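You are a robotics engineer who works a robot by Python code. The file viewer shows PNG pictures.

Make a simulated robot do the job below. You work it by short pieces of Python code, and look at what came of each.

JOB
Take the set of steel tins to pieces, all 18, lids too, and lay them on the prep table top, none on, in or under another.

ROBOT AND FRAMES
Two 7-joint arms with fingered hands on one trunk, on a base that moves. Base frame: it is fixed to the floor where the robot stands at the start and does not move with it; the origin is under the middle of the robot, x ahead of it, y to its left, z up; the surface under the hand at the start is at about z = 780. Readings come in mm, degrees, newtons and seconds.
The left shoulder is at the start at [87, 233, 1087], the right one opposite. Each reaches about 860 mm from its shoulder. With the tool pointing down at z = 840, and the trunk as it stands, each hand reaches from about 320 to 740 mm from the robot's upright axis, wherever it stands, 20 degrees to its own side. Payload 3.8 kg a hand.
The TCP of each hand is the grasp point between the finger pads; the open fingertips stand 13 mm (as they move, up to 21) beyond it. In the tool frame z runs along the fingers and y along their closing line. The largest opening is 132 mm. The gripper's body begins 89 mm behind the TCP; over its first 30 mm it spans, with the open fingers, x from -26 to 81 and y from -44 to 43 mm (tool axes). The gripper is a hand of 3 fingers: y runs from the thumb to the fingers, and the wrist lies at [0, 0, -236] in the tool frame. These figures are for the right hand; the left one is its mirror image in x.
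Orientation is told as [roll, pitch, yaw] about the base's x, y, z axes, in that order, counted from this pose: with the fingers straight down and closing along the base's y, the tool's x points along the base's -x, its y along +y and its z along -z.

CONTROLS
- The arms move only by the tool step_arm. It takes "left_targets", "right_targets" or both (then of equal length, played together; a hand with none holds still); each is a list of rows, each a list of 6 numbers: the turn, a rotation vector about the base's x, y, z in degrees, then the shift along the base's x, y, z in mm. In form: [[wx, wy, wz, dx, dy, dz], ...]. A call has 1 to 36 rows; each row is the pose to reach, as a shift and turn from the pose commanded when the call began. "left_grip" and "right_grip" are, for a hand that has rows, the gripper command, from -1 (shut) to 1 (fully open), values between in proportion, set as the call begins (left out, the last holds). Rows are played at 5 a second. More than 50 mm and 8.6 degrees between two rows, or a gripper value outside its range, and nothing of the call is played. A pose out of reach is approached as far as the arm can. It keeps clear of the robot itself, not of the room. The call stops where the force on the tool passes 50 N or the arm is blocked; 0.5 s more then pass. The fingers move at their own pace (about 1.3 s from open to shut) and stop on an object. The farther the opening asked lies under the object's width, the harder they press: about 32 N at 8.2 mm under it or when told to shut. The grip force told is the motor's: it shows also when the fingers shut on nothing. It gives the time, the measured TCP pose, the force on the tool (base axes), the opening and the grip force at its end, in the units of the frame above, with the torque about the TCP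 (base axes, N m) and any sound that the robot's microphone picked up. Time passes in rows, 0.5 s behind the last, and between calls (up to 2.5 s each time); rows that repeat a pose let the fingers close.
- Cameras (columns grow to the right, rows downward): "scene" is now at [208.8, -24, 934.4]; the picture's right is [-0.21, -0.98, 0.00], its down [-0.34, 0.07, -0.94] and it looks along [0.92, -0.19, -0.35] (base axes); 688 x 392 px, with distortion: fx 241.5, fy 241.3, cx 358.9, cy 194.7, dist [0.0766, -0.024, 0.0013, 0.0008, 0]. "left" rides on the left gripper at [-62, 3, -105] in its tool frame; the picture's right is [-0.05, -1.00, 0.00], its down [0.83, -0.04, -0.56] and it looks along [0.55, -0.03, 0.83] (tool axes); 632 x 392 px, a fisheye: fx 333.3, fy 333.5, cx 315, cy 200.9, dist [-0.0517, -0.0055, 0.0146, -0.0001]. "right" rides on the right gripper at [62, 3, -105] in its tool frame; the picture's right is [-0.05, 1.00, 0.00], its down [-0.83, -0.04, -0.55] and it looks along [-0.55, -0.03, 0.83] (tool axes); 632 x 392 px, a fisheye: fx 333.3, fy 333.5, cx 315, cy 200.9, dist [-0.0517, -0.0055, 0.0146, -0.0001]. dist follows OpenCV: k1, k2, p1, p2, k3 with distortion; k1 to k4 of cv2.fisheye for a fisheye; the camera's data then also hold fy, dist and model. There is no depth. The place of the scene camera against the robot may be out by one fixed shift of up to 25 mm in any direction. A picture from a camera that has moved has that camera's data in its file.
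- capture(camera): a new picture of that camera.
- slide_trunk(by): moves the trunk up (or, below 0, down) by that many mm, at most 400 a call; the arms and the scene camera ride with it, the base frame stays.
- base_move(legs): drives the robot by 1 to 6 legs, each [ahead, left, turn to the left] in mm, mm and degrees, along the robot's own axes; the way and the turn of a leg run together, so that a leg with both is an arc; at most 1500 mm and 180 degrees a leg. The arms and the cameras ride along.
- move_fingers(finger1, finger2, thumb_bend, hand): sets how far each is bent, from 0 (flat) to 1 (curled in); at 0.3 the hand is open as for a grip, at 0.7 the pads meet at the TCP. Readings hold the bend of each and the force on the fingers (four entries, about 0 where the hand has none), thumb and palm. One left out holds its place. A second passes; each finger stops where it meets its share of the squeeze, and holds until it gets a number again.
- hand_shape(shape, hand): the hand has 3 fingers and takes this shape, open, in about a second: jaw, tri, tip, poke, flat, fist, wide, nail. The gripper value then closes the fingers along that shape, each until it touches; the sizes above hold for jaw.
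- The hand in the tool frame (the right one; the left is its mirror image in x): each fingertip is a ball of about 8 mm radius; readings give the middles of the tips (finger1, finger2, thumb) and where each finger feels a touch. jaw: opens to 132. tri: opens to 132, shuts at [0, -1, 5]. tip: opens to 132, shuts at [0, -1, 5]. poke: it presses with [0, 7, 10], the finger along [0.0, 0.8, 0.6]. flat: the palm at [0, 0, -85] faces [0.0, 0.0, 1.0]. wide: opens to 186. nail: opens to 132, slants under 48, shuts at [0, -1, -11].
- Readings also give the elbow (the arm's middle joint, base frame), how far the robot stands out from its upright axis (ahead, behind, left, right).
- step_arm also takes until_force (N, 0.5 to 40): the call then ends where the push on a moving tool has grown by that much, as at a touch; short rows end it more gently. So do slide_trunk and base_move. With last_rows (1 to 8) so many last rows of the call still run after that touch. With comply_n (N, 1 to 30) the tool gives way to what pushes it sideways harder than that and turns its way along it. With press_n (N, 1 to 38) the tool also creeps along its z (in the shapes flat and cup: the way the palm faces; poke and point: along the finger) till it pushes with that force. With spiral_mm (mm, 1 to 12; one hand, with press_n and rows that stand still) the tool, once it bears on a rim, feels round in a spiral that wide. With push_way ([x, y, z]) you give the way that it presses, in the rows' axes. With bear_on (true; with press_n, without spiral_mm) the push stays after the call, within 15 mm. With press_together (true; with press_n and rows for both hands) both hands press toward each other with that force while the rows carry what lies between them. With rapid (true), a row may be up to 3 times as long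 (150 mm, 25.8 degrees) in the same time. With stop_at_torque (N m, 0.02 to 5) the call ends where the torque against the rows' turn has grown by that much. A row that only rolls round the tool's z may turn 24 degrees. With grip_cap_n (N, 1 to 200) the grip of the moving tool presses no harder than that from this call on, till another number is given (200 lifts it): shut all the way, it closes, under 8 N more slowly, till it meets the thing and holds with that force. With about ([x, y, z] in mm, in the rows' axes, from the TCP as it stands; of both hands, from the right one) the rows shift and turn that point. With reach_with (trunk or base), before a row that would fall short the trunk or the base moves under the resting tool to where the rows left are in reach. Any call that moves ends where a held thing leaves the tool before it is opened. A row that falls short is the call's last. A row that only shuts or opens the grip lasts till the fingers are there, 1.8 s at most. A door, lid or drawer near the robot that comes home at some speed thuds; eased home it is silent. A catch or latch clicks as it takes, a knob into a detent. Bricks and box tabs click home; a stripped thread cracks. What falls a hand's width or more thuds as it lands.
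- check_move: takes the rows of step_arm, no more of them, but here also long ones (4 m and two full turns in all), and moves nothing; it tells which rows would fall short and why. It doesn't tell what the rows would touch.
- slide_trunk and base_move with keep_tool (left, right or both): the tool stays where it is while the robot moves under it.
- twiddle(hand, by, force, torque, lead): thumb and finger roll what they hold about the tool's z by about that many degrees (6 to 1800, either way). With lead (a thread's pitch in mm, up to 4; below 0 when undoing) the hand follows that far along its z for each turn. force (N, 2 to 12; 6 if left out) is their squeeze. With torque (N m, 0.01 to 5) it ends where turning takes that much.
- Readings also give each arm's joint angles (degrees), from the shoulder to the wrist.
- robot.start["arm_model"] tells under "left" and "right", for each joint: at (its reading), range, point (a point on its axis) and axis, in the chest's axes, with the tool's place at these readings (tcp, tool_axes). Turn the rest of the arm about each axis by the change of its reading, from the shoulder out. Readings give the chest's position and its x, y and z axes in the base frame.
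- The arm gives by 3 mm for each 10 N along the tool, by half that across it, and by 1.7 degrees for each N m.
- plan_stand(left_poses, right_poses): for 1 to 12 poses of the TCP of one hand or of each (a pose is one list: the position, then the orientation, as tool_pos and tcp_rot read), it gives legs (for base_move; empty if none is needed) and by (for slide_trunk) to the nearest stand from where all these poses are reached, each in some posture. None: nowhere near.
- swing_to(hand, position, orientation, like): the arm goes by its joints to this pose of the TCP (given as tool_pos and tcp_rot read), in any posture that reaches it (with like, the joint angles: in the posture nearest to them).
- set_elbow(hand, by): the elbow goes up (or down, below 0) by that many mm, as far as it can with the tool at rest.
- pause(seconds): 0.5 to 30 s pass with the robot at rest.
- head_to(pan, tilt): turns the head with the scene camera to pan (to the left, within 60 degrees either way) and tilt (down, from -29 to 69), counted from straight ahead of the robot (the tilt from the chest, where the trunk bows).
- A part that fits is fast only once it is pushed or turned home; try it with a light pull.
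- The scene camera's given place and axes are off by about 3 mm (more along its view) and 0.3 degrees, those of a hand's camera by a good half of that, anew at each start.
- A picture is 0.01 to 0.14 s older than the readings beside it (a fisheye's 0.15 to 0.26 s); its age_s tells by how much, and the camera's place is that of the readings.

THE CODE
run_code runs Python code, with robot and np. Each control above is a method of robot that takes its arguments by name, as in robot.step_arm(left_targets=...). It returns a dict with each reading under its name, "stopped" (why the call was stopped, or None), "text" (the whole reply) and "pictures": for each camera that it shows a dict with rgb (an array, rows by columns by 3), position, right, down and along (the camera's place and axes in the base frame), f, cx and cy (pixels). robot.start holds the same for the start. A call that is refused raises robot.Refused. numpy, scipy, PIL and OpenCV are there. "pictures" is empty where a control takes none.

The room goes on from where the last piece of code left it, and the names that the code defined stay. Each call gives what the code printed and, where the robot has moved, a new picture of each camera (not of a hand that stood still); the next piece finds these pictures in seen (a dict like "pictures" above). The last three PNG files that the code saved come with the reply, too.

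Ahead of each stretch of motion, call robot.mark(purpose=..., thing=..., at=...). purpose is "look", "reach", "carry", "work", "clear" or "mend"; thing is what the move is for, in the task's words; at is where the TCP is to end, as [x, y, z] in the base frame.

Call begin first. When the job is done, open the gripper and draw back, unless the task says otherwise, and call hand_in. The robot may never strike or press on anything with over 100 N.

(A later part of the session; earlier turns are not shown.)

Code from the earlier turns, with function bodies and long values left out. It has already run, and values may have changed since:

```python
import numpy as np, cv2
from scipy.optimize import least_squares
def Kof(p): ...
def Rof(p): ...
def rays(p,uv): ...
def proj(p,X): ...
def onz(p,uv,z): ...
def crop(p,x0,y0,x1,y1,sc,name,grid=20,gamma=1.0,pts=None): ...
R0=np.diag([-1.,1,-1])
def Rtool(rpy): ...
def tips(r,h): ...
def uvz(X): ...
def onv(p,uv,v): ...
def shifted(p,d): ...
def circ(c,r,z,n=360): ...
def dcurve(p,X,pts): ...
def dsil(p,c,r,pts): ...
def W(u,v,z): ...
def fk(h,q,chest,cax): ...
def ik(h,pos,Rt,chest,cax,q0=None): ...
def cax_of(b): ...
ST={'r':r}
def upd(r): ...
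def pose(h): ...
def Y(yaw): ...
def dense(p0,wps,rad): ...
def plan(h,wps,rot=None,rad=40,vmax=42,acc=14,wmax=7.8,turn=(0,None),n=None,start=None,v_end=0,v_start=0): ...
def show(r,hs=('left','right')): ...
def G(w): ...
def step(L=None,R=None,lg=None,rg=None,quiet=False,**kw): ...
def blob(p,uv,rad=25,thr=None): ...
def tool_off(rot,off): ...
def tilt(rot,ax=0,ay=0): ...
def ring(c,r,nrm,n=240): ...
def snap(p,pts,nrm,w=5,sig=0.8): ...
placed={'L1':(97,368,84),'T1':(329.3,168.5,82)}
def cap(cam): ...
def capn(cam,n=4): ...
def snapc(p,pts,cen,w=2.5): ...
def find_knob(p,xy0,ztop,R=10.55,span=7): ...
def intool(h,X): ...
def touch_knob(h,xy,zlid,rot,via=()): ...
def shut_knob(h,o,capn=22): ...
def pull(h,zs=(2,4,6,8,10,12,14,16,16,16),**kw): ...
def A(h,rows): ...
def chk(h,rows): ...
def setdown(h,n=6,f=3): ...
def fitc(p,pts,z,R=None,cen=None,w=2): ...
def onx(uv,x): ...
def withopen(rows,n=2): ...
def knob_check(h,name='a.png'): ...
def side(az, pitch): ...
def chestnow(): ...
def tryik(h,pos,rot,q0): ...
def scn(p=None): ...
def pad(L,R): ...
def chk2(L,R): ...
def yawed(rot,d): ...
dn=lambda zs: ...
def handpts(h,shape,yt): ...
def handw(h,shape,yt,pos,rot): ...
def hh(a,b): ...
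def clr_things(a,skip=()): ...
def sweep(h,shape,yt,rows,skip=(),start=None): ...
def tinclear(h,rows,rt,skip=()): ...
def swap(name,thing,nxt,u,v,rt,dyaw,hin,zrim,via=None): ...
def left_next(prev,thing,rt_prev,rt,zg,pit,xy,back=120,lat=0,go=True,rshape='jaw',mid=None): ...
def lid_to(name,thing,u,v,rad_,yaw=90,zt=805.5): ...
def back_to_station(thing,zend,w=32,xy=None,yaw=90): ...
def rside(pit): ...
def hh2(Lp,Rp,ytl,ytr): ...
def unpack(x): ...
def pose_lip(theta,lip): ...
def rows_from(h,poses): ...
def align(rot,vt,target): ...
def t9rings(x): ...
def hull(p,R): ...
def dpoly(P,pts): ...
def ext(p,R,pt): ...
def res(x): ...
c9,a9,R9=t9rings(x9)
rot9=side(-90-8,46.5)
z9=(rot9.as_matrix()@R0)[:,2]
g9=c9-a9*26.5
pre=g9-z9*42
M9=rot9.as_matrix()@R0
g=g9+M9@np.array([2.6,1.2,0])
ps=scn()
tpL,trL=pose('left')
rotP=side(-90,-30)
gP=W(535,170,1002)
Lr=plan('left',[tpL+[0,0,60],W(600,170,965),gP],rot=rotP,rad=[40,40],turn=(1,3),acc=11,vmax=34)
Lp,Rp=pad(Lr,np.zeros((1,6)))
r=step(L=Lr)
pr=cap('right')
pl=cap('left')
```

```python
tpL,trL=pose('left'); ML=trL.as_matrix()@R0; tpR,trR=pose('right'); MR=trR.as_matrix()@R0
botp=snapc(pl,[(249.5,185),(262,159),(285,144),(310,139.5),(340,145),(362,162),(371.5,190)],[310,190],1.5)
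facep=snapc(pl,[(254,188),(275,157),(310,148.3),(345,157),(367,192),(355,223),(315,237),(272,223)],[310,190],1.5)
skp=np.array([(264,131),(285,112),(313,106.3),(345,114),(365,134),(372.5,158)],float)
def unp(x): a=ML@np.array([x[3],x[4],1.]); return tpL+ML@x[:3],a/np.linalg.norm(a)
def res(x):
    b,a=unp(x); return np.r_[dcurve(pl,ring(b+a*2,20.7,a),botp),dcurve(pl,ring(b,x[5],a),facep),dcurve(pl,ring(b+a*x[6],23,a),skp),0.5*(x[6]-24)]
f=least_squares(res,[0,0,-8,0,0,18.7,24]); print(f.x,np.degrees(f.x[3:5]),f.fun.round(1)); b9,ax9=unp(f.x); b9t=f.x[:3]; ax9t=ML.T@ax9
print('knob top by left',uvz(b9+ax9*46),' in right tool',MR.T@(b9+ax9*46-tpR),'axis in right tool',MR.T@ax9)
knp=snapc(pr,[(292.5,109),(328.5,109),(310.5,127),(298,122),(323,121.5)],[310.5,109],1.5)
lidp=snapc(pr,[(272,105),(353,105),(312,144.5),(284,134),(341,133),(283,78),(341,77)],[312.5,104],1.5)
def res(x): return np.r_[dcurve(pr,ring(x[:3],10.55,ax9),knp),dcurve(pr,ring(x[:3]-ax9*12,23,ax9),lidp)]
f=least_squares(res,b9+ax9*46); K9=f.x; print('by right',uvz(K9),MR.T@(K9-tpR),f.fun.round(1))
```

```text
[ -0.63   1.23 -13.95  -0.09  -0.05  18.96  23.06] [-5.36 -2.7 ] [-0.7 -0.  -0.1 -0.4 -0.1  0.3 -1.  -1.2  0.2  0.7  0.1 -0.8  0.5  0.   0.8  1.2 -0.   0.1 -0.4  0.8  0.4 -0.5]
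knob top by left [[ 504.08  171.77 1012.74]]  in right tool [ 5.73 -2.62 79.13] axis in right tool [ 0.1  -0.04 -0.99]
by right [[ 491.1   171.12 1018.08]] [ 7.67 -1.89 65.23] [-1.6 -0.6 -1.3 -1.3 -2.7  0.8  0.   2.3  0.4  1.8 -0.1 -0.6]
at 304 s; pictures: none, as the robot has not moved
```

```python
K9=tpR+MR@np.array([2.9,-2.3,73.3]); ax9=MR@np.array([0.07,-0.05,-1]); ax9/=np.linalg.norm(ax9)
rotR=align(trR,np.array([0,0,1.]),-ax9)
gR=K9+ax9*9-tool_off(rotR,[0,0.5,0])
Rw=plan('right',[gR+ax9*18,gR],rot=rotR,rad=10,turn=(0,1),acc=8,vmax=26)
print(sweep('right','jaw',21,Rw)); assert chk('right',Rw)
robot.mark(purpose="reach",thing="lid of the ninth tin",at=list(K9+ax9*3))
r=step(R=Rw,rg=G(27),quiet=True); assert r['stopped'] is None
r=step(R=np.array([np.r_[0,0,0,-ax9*d_] for d_ in (2.5,5,7.5,10,12)]),until_force=2.5); print(r['right_fingertips']); show(r,['left'])
p=cap('right'); crop(p,220,100,420,260,5,'a.png',grid=10,gamma=0.6)
pl=cap('left'); crop(pl,200,20,440,250,5,'b.png',grid=10,gamma=0.7)
```

```text
[(31.9, 'T1', 5), (33.6, 'T1', 4), (38.7, 'T1', 3)]
t 306.7 stopped stopped in row 5 (right hand): the force on the tool changed by as much as was asked; the commanded pose now lies on the row's line, as far along as the tool got chest [353.1, 207.6, 1090.9] rob [318.8, 223.9, -25.1]
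  right uvz [ 498.27  172.7  1018.  ] rot [2.9, -63.6, 65.4] F [0.1, -1.2, 0.6] M [0.0, 0.02, 0.02] w 26.0 gf 0.1 ff [0.0, 0.6, 0.1, 0.0, 0.1, 0.0] 
    q [92.7, 59.4, -52.9, 114.2, -64.7, 42.2, 62.1] elb [  15.33   75.71 1064.5 ]
  extra: ["right joints allow a turn about the tool's z of: [210.0, -240.0]", "stopped in row 5 (right hand): the force on the tool changed by as much as was asked; the commanded pose now lies on the row's line, as far along as the tool got"]
[[12.2, 20.8, 4.8], [-12.5, 20.6, 5.3], [-0.2, -21.8, 3.7]]
t 306.7 stopped stopped in row 5 (right hand): the force on the tool changed by as much as was asked; the commanded pose now lies on the row's line, as far along as the tool got chest [353.1, 207.6, 1090.9] rob [318.8, 223.9, -25.1]
  left uvz [ 536.47  171.33 1000.8 ] rot [179.4, 60.3, -115.6] F [0.5, 1.7, -1.6] M [-0.01, 0.01, 0.0] w 36.2 gf 19.9 ff [10.8, 9.4, 0.0, 0.0, 19.0, 0.0] 
    q [67.4, 73.9, -69.5, 105.9, 34.9, 65.3, -51.6] elb [ 932.17  -15.06 1015.3 ]
  extra: ["right joints allow a turn about the tool's z of: [210.0, -240.0]", "stopped in row 5 (right hand): the force on the tool changed by as much as was asked; the commanded pose now lies on the row's line, as far along as the tool got"]
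at 307 s; pictures: scene, right, a.png, b.png
```

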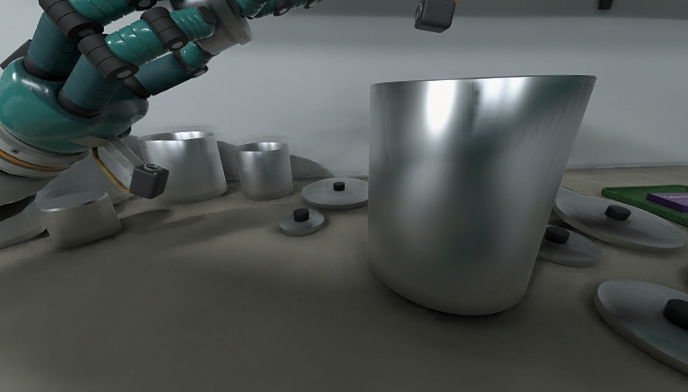

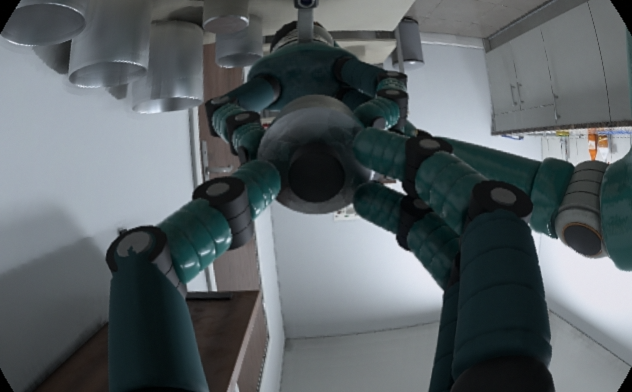

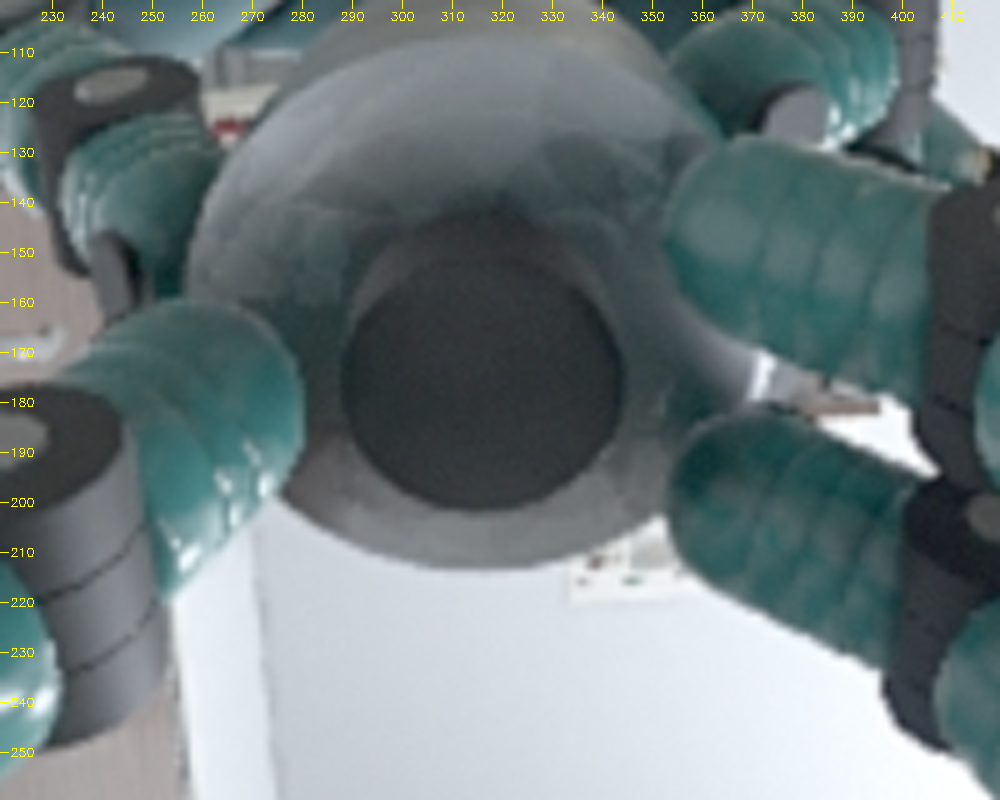

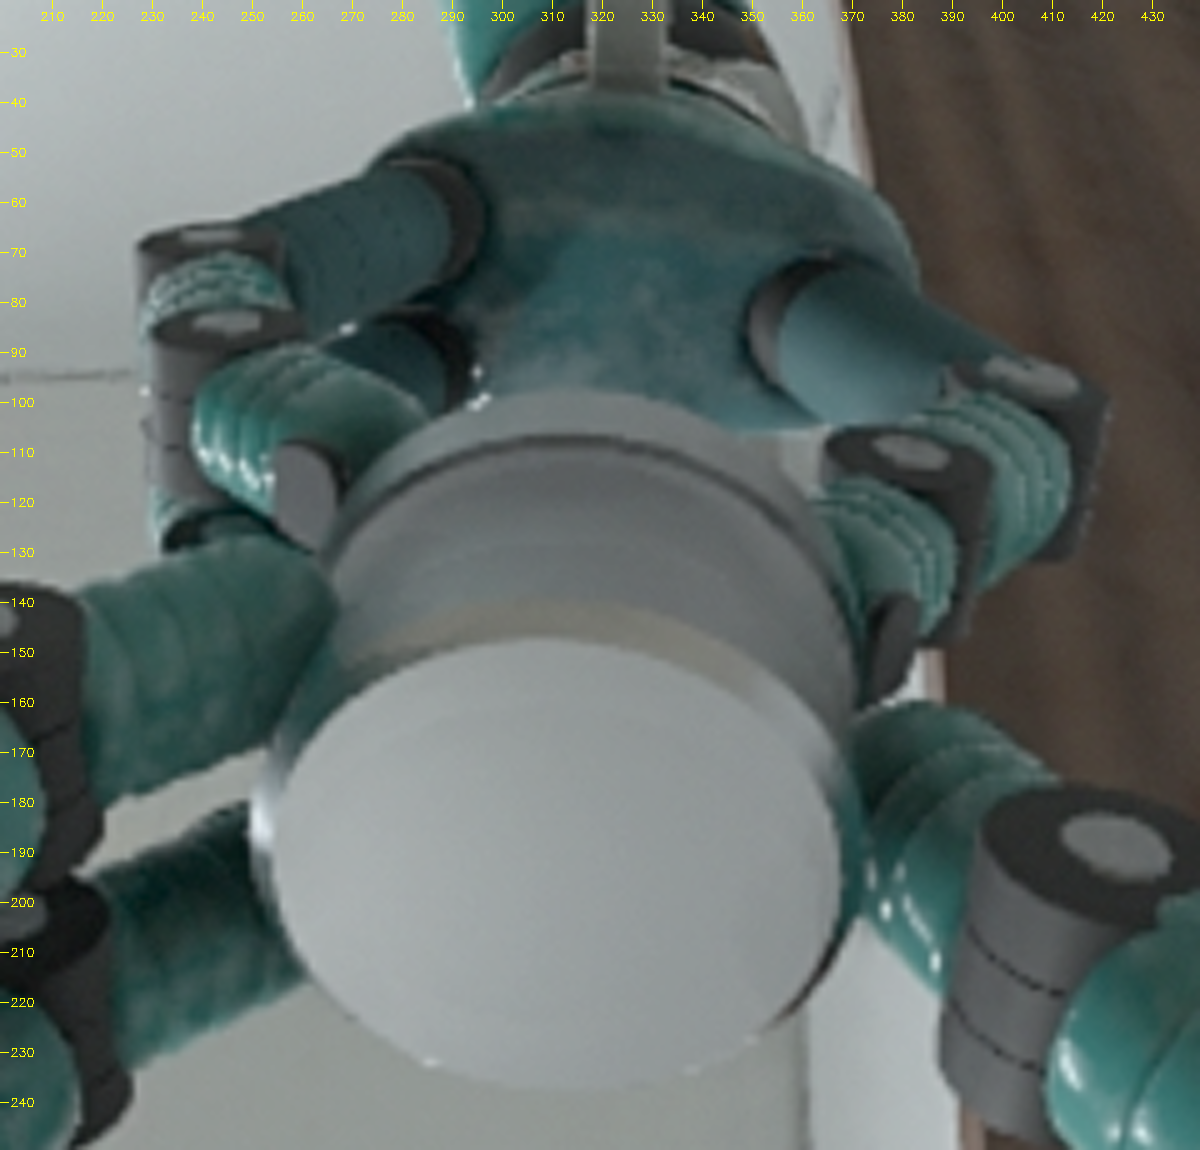

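```python
from PIL import Image
for c in ['scene','left','right']:
    p=cap(c); Image.fromarray(p['rgb']).resize((p['rgb'].shape[1]*2,p['rgb'].shape[0]*2),Image.LANCZOS).save(c+'.png')
print(pose('right'),pose('left'))
```

```text
(array([ 748.1,   95.6, 1018. ]), Rotation.from_matrix(array([[ 0.19, -0.93, -0.33],
                            [ 0.4 ,  0.37, -0.83],
                            [ 0.9 ,  0.02,  0.44]]))) (array([ 763. ,  130.8, 1000.8]), Rotation.from_matrix(array([[-0.21, -0.91,  0.37],
                            [-0.45,  0.42,  0.79],
                            [-0.87,  0.01, -0.5 ]])))
at 307 s; pictures: scene.png, left.png, right.png
```

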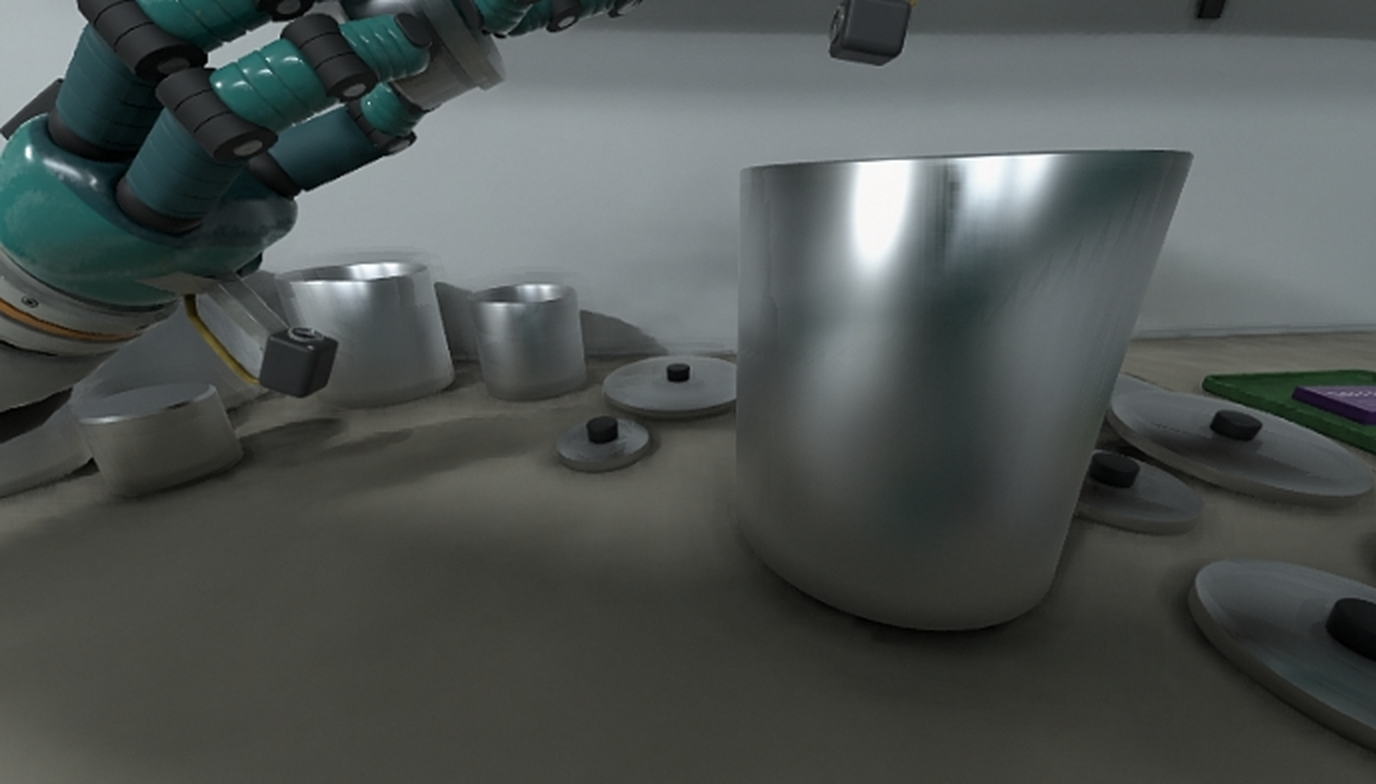

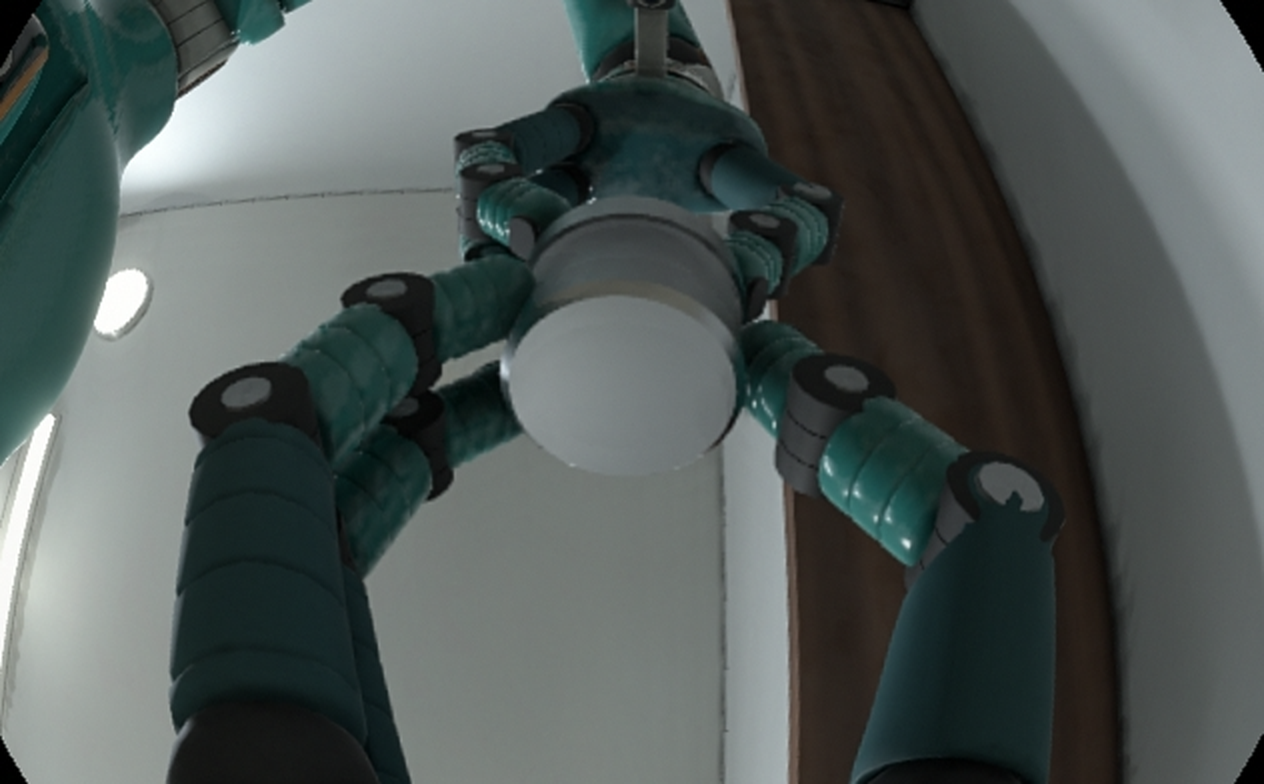

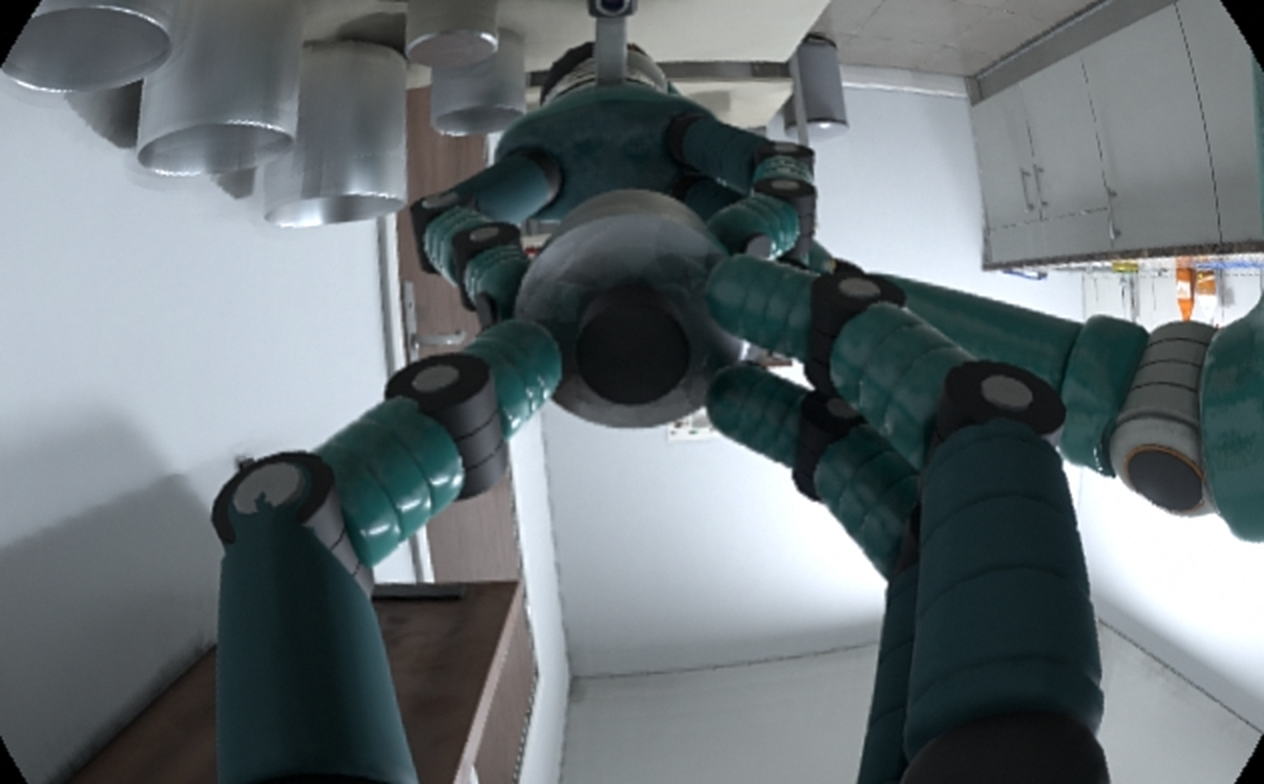

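```python
tp,tr=pose('right')
d=tool_off(tr,[0.7,0,0]); print(d)
robot.mark(purpose='reach',thing='lid of the smallest tin',at=tp.tolist())
rows=np.array([[0,0,0,*(d*f_)] for f_ in (.6,1,1,1,1,1,1)])
r=step(R=rows,rg=-1,press_n=3,grip_cap_n=8)
print(r['right_fingertips'],r['right_touch'],r['left_contact_force'],r['left_fingertips'])
```

```text
[-0.13 -0.28 -0.63]
t 309.4 stopped None chest [353.1, 207.6, 1090.9] rob [318.8, 223.9, -25.1]
  right uvz [ 498.18  172.74 1018.5 ] rot [2.8, -63.8, 65.5] F [-1.9, -1.4, 2.1] M [0.05, 0.03, 0.02] w 12.9 gf 7.6 ff [4.4, 5.7, 0.0, 0.1, 7.1, 0.0] 
    q [92.7, 59.2, -53.0, 114.2, -64.8, 42.1, 62.1] elb [  13.07   76.55 1063.4 ]
  extra: ["right joints allow a turn about the tool's z of: [210.0, -240.0]"]
[[11.9, 10.9, 5.2], [-12.2, 12.5, 4.9], [-0.1, -18.0, 4.7]] [[8.4, 7.0, 5.5], [-11.2, 7.2, 8.4], [-0.3, -10.7, 4.7]] [1.7, 2.3, -1.8] [[-11.3, 25.1, 4.8], [12.3, 25.1, 4.8], [0.4, -25.9, 4.0]]
at 309 s; pictures: scene, right
```

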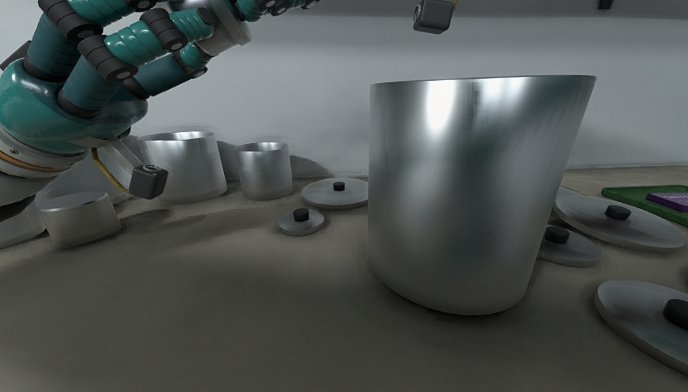

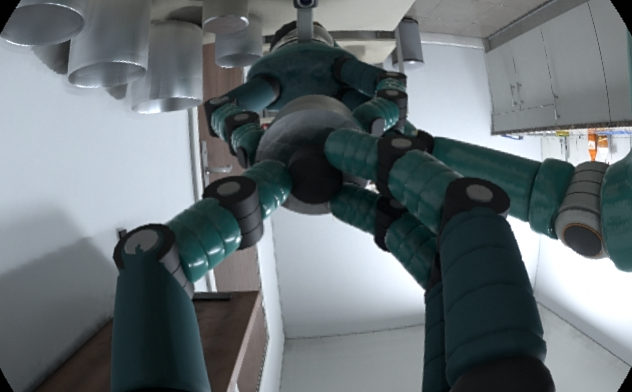

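```python
r=step(R=np.zeros((3,6)),rg=-1,press_n=3,grip_cap_n=18)
print(r['right_fingertips'],r['right_touch'])
tp,tr=pose('right')
robot.mark(purpose='work',thing='lid of the smallest tin',at=(tp+ax9*22).tolist())
rows=np.array([[0,0,0,*(ax9*s)] for s in (2,4,6,8,10,12,14,16,18,20,22,22)])
r=step(R=rows)
print(r['right_fingertips'],r['right_touch'],r['left_contact_force'],r['left_fingertips'],r['left_touch'])
print(r['text'][-600:])
```

```text
t 310.2 stopped None chest [353.1, 207.6, 1090.9] rob [318.8, 223.9, -25.1]
  right uvz [ 498.31  172.79 1018.3 ] rot [2.8, -63.8, 65.5] F [-2.4, -2.1, 1.3] M [0.01, 0.0, 0.02] w 13.8 gf 17.6 ff [8.9, 10.0, 0.0, 0.0, 16.3, 0.0] 
    q [92.7, 59.2, -53.1, 114.2, -64.9, 42.1, 62.1] elb [  15.16   77.01 1064.1 ]
  extra: ["right joints allow a turn about the tool's z of: [210.0, -240.0]"]
[[11.9, 10.9, 5.2], [-11.5, 10.5, 5.6], [0.2, -16.7, 3.4]] [[8.3, 7.6, 5.4], [-8.8, 8.1, 5.9], [-0.7, -10.7, 4.2]]
t 312.7 stopped None chest [353.1, 207.6, 1090.9] rob [318.8, 223.9, -25.1]
  right uvz [ 479.37  173.57 1027.1 ] rot [2.9, -63.7, 65.4] F [0.2, 0.3, -0.1] M [-0.01, -0.02, 0.01] w 13.4 gf 17.6 ff [8.8, 8.9, 0.1, 0.0, 15.5, 0.0] 
    q [91.5, 61.8, -50.5, 114.5, -61.7, 44.2, 60.0] elb [   0.68   70.08 1068.9 ]
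  extra: ["right joints allow a turn about the tool's z of: [210.0, -240.0]", 'heard: pop']
[[11.9, 10.9, 5.2], [-11.5, 10.5, 5.6], [0.2, -16.7, 3.4]] [[8.1, 6.5, 4.2], [-8.3, 7.5, 4.3], [-0.3, -11.1, 5.0]] [0.4, 0.1, -0.6] [[-11.3, 25.1, 4.8], [12.3, 25.1, 4.8], [0.4, -25.9, 4.0]] [[-9.8, 19.8, 4.6], [9.0, 20.4, 4.2], [1.2, -20.3, 4.0]]
rtips: [[11.9, 10.9, 5.2], [-11.5, 10.5, 5.6], [0.2, -16.7, 3.4]]
right_touch: [[8.1, 6.5, 4.2], [-8.3, 7.5, 4.3], [-0.3, -11.1, 5.0]]
right_joint angles: [91.5, 61.8, -50.5, 114.5, -61.7, 44.2, 60.0]
right_elbow: [444.8, -312.0, 1068.9]
right joints allow a turn about the tool's z of: [210.0, -240.0]
trunk travel left (down, up): [-391.0, 90.0]
robot x, y, heading: [318.8, 223.9, -25.1]
stands out: [511.0, 280.0, 573.0, 500.0]
chest position: [353.1, 207.6, 1090.9]
chest axes: [[0.8204, -0.386, -0.4218], [0.4257, 0.9049, 0.0], [0.3817, -0.1796, 0.9067]]
head pan, tilt: [-5.0, 22.1]
heard: pop
at 313 s; pictures: scene, right
```

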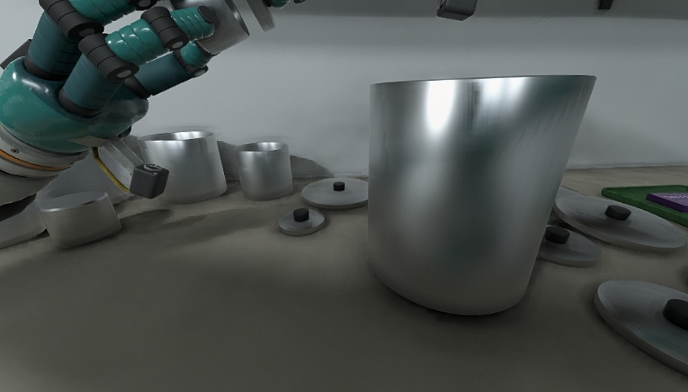

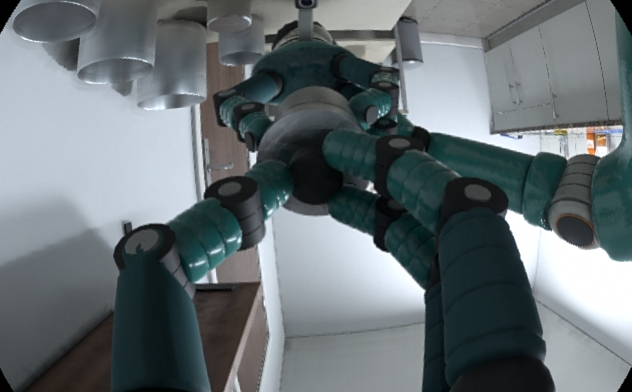

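```python
tpL,trL=pose('left'); tpR,trR=pose('right')
rotL=align(Y(90),np.array([-0.08,-0.05,1.]),np.array([0,0,-1.]))
gL=W(655,262,803.5); gR=W(528,188,805.5)
Lr=plan('left',[W(590,175,985),W(655,200,900),gL+[0,0,45],gL+[0,0,7]],rot=rotL,rad=[40,50,25],turn=(0,3),acc=12)
Rr=plan('right',[W(500,176,1025),W(528,186,950),gR+[0,0,45],gR+[0,0,6]],rot=Y(90),rad=[20,50,25],turn=(0,2),acc=10)
print(len(Lr),len(Rr))
for dly in (2,4,6,8):
    R2=np.r_[np.zeros((dly,6)),Rr]; a,b=pad(Lr,R2); print(dly,len(a),hh2(a,b,25.5,13))
print(sweep('left','jaw',25.5,Lr),sweep('right','jaw',13,Rr))
print(np.round(uvz(tpL+Lr[:,3:]))); print(np.round(uvz(tpR+Rr[:,3:])))
print(chk2(Lr,np.r_[np.zeros((4,6)),Rr]))
```

```text
19 16
2 19 41.11555512183128
4 20 41.11555512183128
6 22 41.11555512183128
8 24 41.11555512183128
[(16.0, 'table', 18), (21.4, 'table', 17), (35.8, 'T5', 16)] [(18.2, 'table', 15), (21.5, 'shelf', 4), (21.6, 'shelf', 5)]
[[541. 172. 999.]
 [555. 173. 995.]
 [569. 174. 990.]
 [582. 176. 983.]
 [595. 178. 974.]
 [606. 181. 964.]
 [615. 185. 952.]
 [624. 188. 940.]
 [633. 192. 928.]
 [641. 197. 916.]
 [647. 204. 904.]
 [652. 213. 893.]
 [654. 223. 882.]
 [655. 234. 871.]
 [655. 246. 862.]
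 [655. 255. 850.]
 [655. 261. 832.]
 [655. 262. 816.]
 [655. 262. 810.]]
[[ 484.  174. 1027.]
 [ 494.  176. 1023.]
 [ 502.  177. 1015.]
 [ 507.  179. 1005.]
 [ 511.  180.  994.]
 [ 515.  181.  984.]
 [ 519.  183.  973.]
 [ 522.  184.  962.]
 [ 524.  185.  951.]
 [ 526.  186.  937.]
 [ 528.  187.  914.]
 [ 528.  187.  883.]
 [ 528.  188.  851.]
 [ 528.  188.  829.]
 [ 528.  188.  816.]
 [ 528.  188.  812.]]
True
at 313 s; pictures: scene
```

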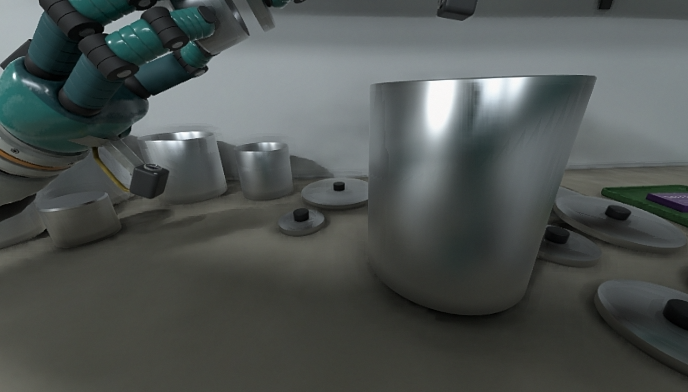

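```python
robot.mark(purpose='carry',thing='smallest tin and its lid',at=gL.tolist())
r=step(L=Lr,R=np.r_[np.zeros((3,6)),Rr])
print(r['left_fingertips'],r['right_fingertips'])
```

```text
t 317.0 stopped None chest [349.8, 210.1, 1100.6] rob [318.8, 223.9, -25.1]
  left uvz [654.58 261.35 809.5 ] rot [2.9, 4.4, 65.0] F [0.5, -0.7, 0.0] M [0.02, 0.03, 0.0] w 35.8 gf 20.0 ff [10.6, 9.1, 0.0, 0.1, 17.8, 0.0] 
    q [109.3, 67.3, -95.7, 93.8, -76.8, 68.4, 46.3] elb [ 862.14   65.92 1148.5 ]
  right uvz [528.74 188.84 811.2 ] rot [-0.2, -0.2, 64.7] F [-0.5, 0.2, -0.2] M [0.01, 0.0, 0.02] w 12.2 gf 17.4 ff [10.1, 10.0, 0.0, 0.0, 15.4, 0.0] 
    q [116.0, 21.9, -88.7, 82.5, -85.8, 76.0, 84.6] elb [ 245.14  130.09 1116.3 ]
  extra: ["left joints allow a turn about the tool's z of: [220.0, -130.0]", "right joints allow a turn about the tool's z of: [90.0, -250.0]"]
[[-11.3, 25.1, 4.8], [12.3, 25.1, 4.8], [-0.3, -26.1, 4.1]] [[11.3, 9.8, 5.0], [-11.5, 10.5, 5.6], [0.2, -16.7, 3.4]]
at 317 s; pictures: scene, right, left
```

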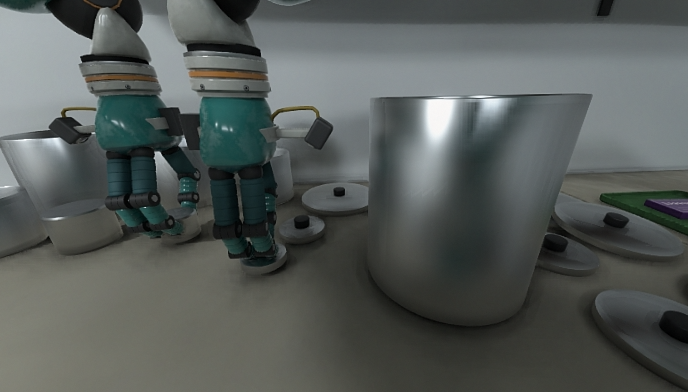

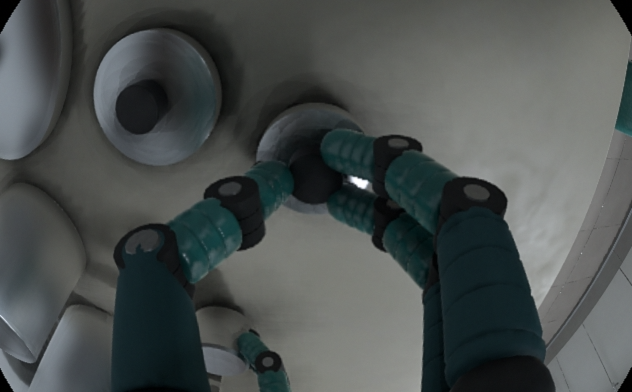

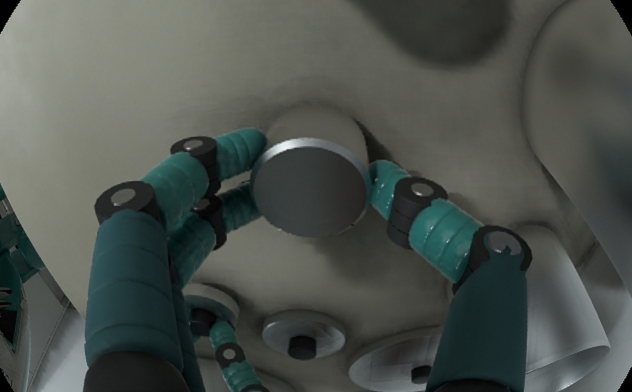

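```python
r=setdown('right',n=5,f=2.5)
r=setdown('left',n=5,f=2.5)
print(r['left_fingertips'],r['right_fingertips'],r['left_touch'],r['right_touch'])
```

```text
t 318.4 stopped stopped in row 5 (right hand): the force on the tool changed by as much as was asked; the commanded pose now lies on the row's line, as far along as the tool got chest [349.7, 210.0, 1100.6] rob [318.8, 223.9, -25.1]
  right uvz [529.16 188.31 805.2 ] rot [-0.2, -0.2, 64.9] F [0.3, 0.4, 0.6] M [0.01, -0.03, -0.03] w 12.2 gf 18.2 ff [10.5, 10.1, 0.1, 0.0, 16.4, 0.0] 
    q [115.5, 21.5, -89.1, 82.1, -86.3, 75.5, 84.6] elb [ 242.56  131.18 1111.9 ]
  extra: ["right joints allow a turn about the tool's z of: [90.0, -250.0]", "stopped in row 5 (right hand): the force on the tool changed by as much as was asked; the commanded pose now lies on the row's line, as far along as the tool got"]
t 319.8 stopped stopped in row 4 (left hand): the force on the tool changed by as much as was asked; the commanded pose now lies on the row's line, as far along as the tool got chest [349.8, 210.0, 1100.6] rob [318.8, 223.9, -25.1]
  left uvz [653.56 262.71 805.6 ] rot [2.9, 4.4, 64.9] F [0.0, -0.3, 0.7] M [0.01, 0.07, 0.02] w 35.9 gf 19.7 ff [10.7, 9.4, 0.0, 0.0, 18.3, 0.0] 
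    q [108.7, 67.0, -95.8, 93.5, -77.2, 67.9, 46.3] elb [ 861.71   65.24 1144.4 ]
  extra: ["left joints allow a turn about the tool's z of: [220.0, -130.0]", "stopped in row 4 (left hand): the force on the tool changed by as much as was asked; the commanded pose now lies on the row's line, as far along as the tool got"]
[[-11.3, 25.1, 4.8], [12.3, 25.1, 4.8], [-0.3, -26.1, 4.1]] [[11.3, 9.8, 5.0], [-11.5, 10.5, 5.6], [0.2, -16.7, 3.4]] [[-10.6, 20.7, 5.2], [8.9, 20.7, 3.5], [1.3, -20.2, 2.9]] [[7.7, 7.1, 5.3], [-8.4, 6.7, 5.1], [-0.5, -12.6, 5.0]]
at 320 s; pictures: scene, right, left
```

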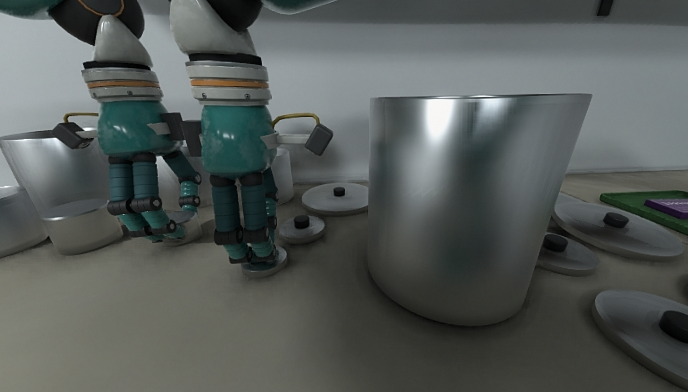

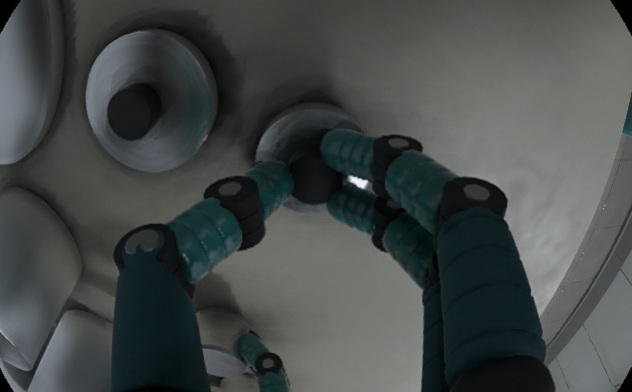

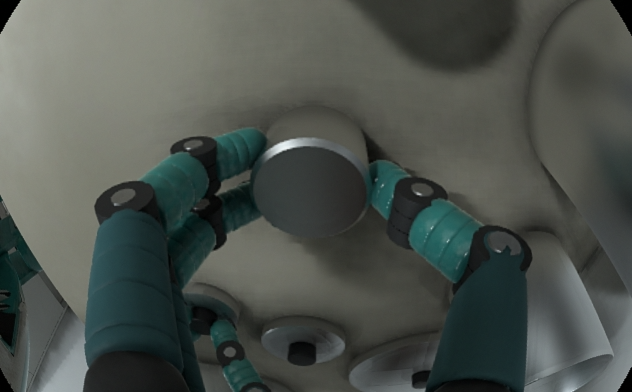

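```python
placed['L9']=(*uvz(r['right_tool_pos'])[0,:2]+np.array([0,2.]),24)
placed['T9']=(654,262,22)
robot.mark(purpose='clear',thing='smallest tin and its lid',at=list(r['left_tool_pos']))
r=step(L=np.zeros((1,6)),R=np.zeros((1,6)),lg=G(66),rg=G(36))
# L4's knob from the scene camera
p=scn()
crop(p,540,170,688,280,7,'a.png',grid=10,gamma=0.7,pts=np.r_[proj(p,circ(W(77,207,0)[:2],10.5,808,20)),proj(p,circ(W(187.3,176.7,0)[:2],10.5,802.5,20)),proj(p,circ(W(187.3,176.7,0)[:2],38,790,60))])
```

```text
t 321.1 stopped None chest [349.8, 210.0, 1100.6] rob [318.8, 223.9, -25.1]
  left uvz [653.69 262.76 805.4 ] rot [2.8, 4.4, 65.0] F [0.1, 1.2, 0.3] M [0.01, -0.02, 0.0] w 64.8 gf 0.2 ff [0.1, 0.0, 0.0, 0.1, 0.1, 0.0] 
    q [108.7, 67.0, -95.8, 93.6, -77.2, 67.8, 46.3] elb [ 861.71   65.24 1144.4 ]
  right uvz [529.07 188.35 805.3 ] rot [-0.3, -0.2, 64.8] F [0.1, 0.0, -0.6] M [0.0, 0.01, -0.01] w 35.8 gf 0.0 ff [0.0, 0.0, 0.1, 0.0, 0.0, 0.1] 
    q [115.5, 21.5, -89.0, 82.1, -86.3, 75.6, 84.5] elb [ 242.56  131.18 1111.9 ]
  extra: ["left joints allow a turn about the tool's z of: [220.0, -130.0]", "right joints allow a turn about the tool's z of: [90.0, -250.0]"]
at 321 s; pictures: scene, right, left, a.png
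```

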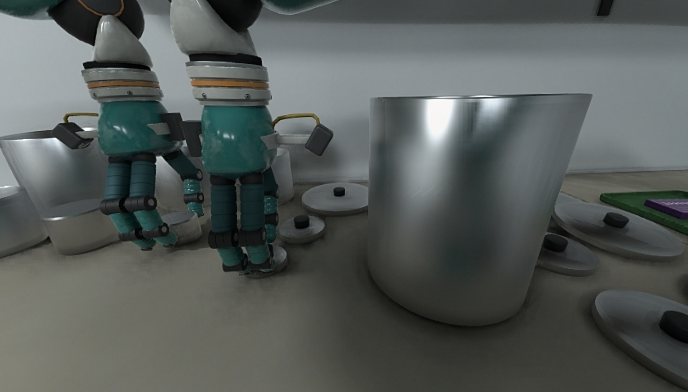

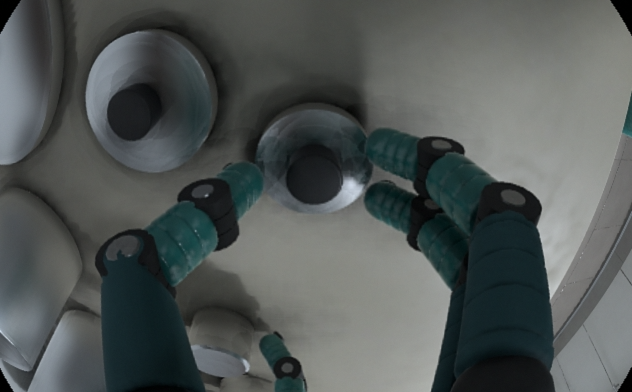

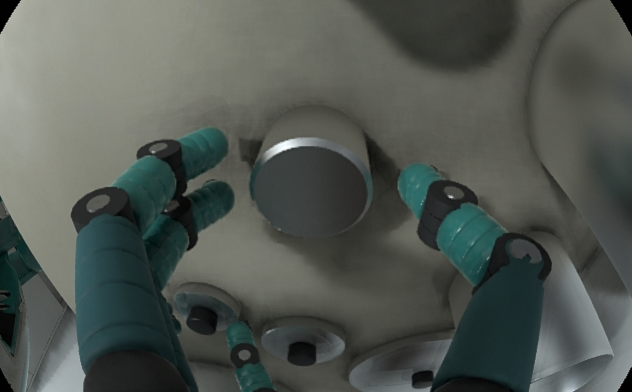

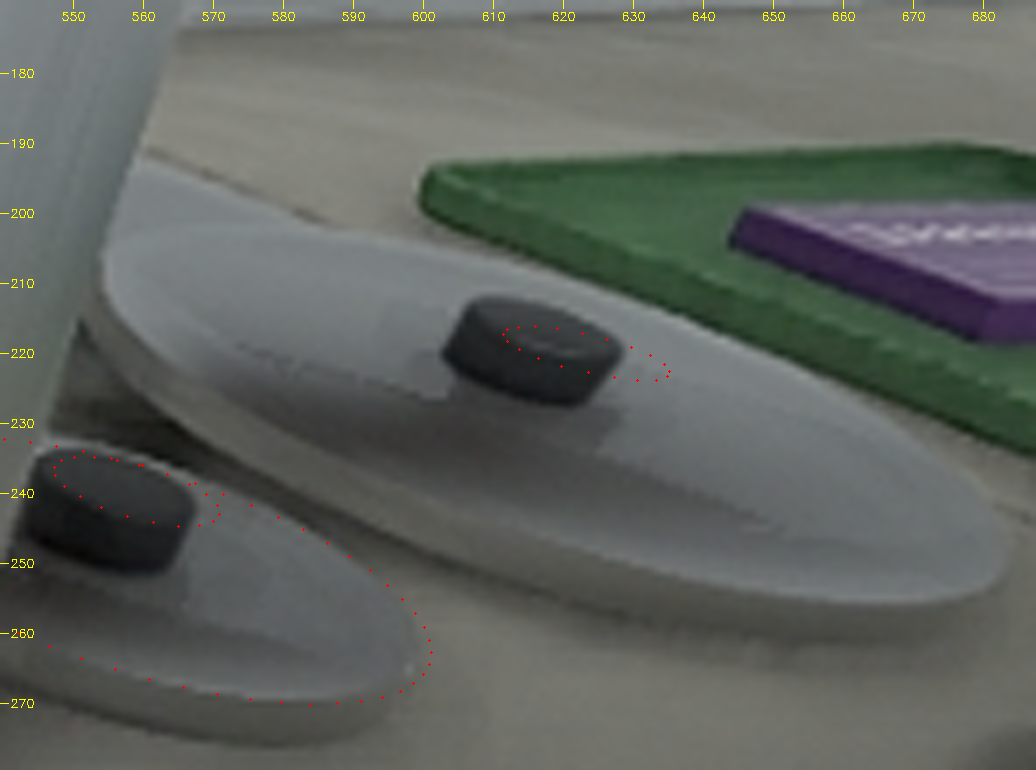

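```python
tpL,trL=pose('left'); tpR,trR=pose('right')
qL=np.array(ST['r']['left_joint angles'])
for yaw in (90,112,135):
    q=qL.copy(); print(yaw)
    for P_ in [(500,170,1000),(329,169,1000),(329,169,905),(329,169,1130),(600,130,1100),(855,120,905),(690,110,925)]:
        q=tryik('left',W(*P_),Y(yaw),q)
```

```text
90
left [ 500.  170. 1000.] err 0.0 q [135.  57. -89. 108. -65.  84.  77.] elb [ 783.   77. 1257.] wr [ 500.  170. 1236.]
left [ 329.  169. 1000.] err 0.0 q [139.  27. -88.  82. -63.  84.  82.] elb [ 619.   99. 1253.] wr [ 329.  169. 1236.]
left [329. 169. 905.] err 0.0 q [132.  25. -93.  86. -70.  75.  85.] elb [ 616.  116. 1208.] wr [ 329.  169. 1141.]
left [ 329.  169. 1130.] err 0.0 q [148.  26. -81.  66. -57. 100.  75.] elb [ 603.   70. 1299.] wr [ 329.  169. 1366.]
left [ 600.  130. 1100.] err 0.0 q [141.  75. -80. 113. -56.  99.  70.] elb [ 866.    9. 1274.] wr [ 600.  130. 1336.]
left [855. 120. 905.] err 0.0 q [ 119.  112. -100.  120.  -79.   79.   30.] elb [ 978. -148. 1194.] wr [ 855.  120. 1141.]
left [690. 110. 925.] err 0.0 q [126.  93. -96. 133. -76.  78.  63.] elb [ 939.  -47. 1214.] wr [ 690.  110. 1161.]
112
left [ 500.  170. 1000.] err 0.0 q [137.  57. -92. 108. -64.  82.  98.] elb [ 781.   73. 1265.] wr [ 500.  170. 1236.]
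left [ 329.  169. 1000.] err 0.0 q [140.  27. -90.  82. -61.  83. 103.] elb [ 618.   96. 1260.] wr [ 329.  169. 1236.]
left [329. 169. 905.] err 0.0 q [133.  25. -95.  86. -68.  73. 106.] elb [ 613.  113. 1216.] wr [ 329.  169. 1141.]
left [ 329.  169. 1130.] err 0.0 q [149.  26. -84.  66. -55.  98.  96.] elb [ 603.   65. 1307.] wr [ 329.  169. 1366.]
left [ 600.  130. 1100.] err 0.0 q [144.  76. -85. 113. -55.  97.  91.] elb [ 866.    3. 1283.] wr [ 600.  130. 1336.]
left [855. 120. 905.] err 0.0 q [ 123.  112. -104.  120.  -79.   79.   52.] elb [ 978. -148. 1194.] wr [ 855.  120. 1141.]
left [690. 110. 925.] err 0.0 q [ 129.   93. -100.  133.  -76.   77.   85.] elb [ 938.  -47. 1219.] wr [ 690.  110. 1161.]
135
left [ 500.  170. 1000.] err 0.0 q [140.  57. -95. 107. -62.  80. 120.] elb [ 779.   68. 1275.] wr [ 500.  170. 1236.]
left [ 329.  169. 1000.] err 0.0 q [142.  27. -93.  82. -59.  81. 125.] elb [ 616.   91. 1268.] wr [ 329.  169. 1236.]
left [329. 169. 905.] err 0.0 q [135.  25. -98.  86. -66.  71. 128.] elb [ 610.  109. 1225.] wr [ 329.  169. 1141.]
left [ 329.  169. 1130.] err 0.0 q [151.  26. -87.  66. -52.  97. 118.] elb [ 602.   60. 1312.] wr [ 329.  169. 1366.]
left [ 600.  130. 1100.] err 0.0 q [146.  76. -88. 113. -55.  96. 113.] elb [ 865.   -1. 1289.] wr [ 600.  130. 1336.]
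left [855. 120. 905.] err 0.0 q [ 126.  112. -107.  120.  -79.   79.   75.] elb [ 978. -148. 1193.] wr [ 855.  120. 1141.]
left [690. 110. 925.] err 0.0 q [ 132.   92. -103.  132.  -76.   77.  108.] elb [ 937.  -48. 1223.] wr [ 690.  110. 1161.]
at 321 s; pictures: none, as the robot has not moved
```

```python
print([ (j['range']) for j in robot.start['arm_model']['left']['joints']] if 'joints' in robot.start['arm_model']['left'] else robot.start['arm_model']['left'].keys())
gR=W(77,208,848); gL=W(329.3,169.3,1000)
Rr=plan('right',[W(529,186,860),W(500,176,1005),W(160,176,1005),W(85,188,900),gR],rot=Y(90),rad=[20,60,70,30],acc=15,vmax=46)
Lr=plan('left',[W(654,262,850),W(620,185,890),W(520,172,1010),gL],rot=Y(90),rad=[15,40,60],turn=(1,3),acc=12,vmax=40)
print(len(Lr),len(Rr))
a,b=pad(Lr,Rr); print(hh2(a,b,41,26))
for dly in (0,2,4):
    L2=np.r_[np.zeros((dly,6)),Lr]; a,b=pad(L2,Rr); print(dly,len(a),hh2(a,b,41,26))
print(sweep('left','jaw',41,Lr,skip=('T9',)),sweep('right','jaw',26,Rr,skip=('L9',)))
print(sweep('left','jaw',41,Lr),sweep('right','jaw',26,Rr))
print(np.round(uvz(tpL+Lr[:,3:]))); print(np.round(uvz(tpR+Rr[:,3:])))
print(chk2(np.r_[np.zeros((2,6)),Lr],Rr))
```

```text
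dict_keys(['at', 'range', 'point', 'axis', 'slides', 'tcp', 'tool_axes'])
18 20
49.95635873660717
0 20 49.95635873660717
2 20 68.28468710415794
4 22 68.28468710415794
[(16.0, 'table', 0), (27.7, 'T1', 17), (27.7, 'shelf', 8)] [(19.2, 'table', 0), (27.7, 'shelf', 15), (28.8, 'shelf', 14)]
[(11.1, 'T9', 0), (12.8, 'T9', 1), (23.8, 'T9', 2)] [(5.3, 'L9', 0), (21.1, 'L9', 1), (27.7, 'shelf', 15)]
[[ 654.  263.  811.]
 [ 654.  262.  829.]
 [ 653.  259.  848.]
 [ 646.  244.  859.]
 [ 635.  219.  872.]
 [ 622.  198.  887.]
 [ 606.  185.  907.]
 [ 586.  181.  931.]
 [ 562.  177.  960.]
 [ 540.  175.  982.]
 [ 517.  173.  997.]
 [ 490.  172. 1005.]
 [ 459.  171. 1007.]
 [ 421.  171. 1005.]
 [ 382.  170. 1003.]
 [ 353.  170. 1001.]
 [ 335.  169. 1000.]
 [ 329.  169. 1000.]]
[[ 529.  188.  813.]
 [ 529.  187.  835.]
 [ 527.  185.  872.]
 [ 518.  182.  916.]
 [ 509.  179.  956.]
 [ 495.  177.  984.]
 [ 470.  176. 1000.]
 [ 436.  176. 1005.]
 [ 391.  176. 1005.]
 [ 345.  176. 1005.]
 [ 300.  176. 1005.]
 [ 254.  176. 1005.]
 [ 210.  176. 1004.]
 [ 173.  177.  994.]
 [ 142.  179.  975.]
 [ 117.  183.  945.]
 [  93.  188.  909.]
 [  81.  198.  875.]
 [  78.  205.  855.]
 [  77.  208.  848.]]
True
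at 321 s; pictures: scene
```

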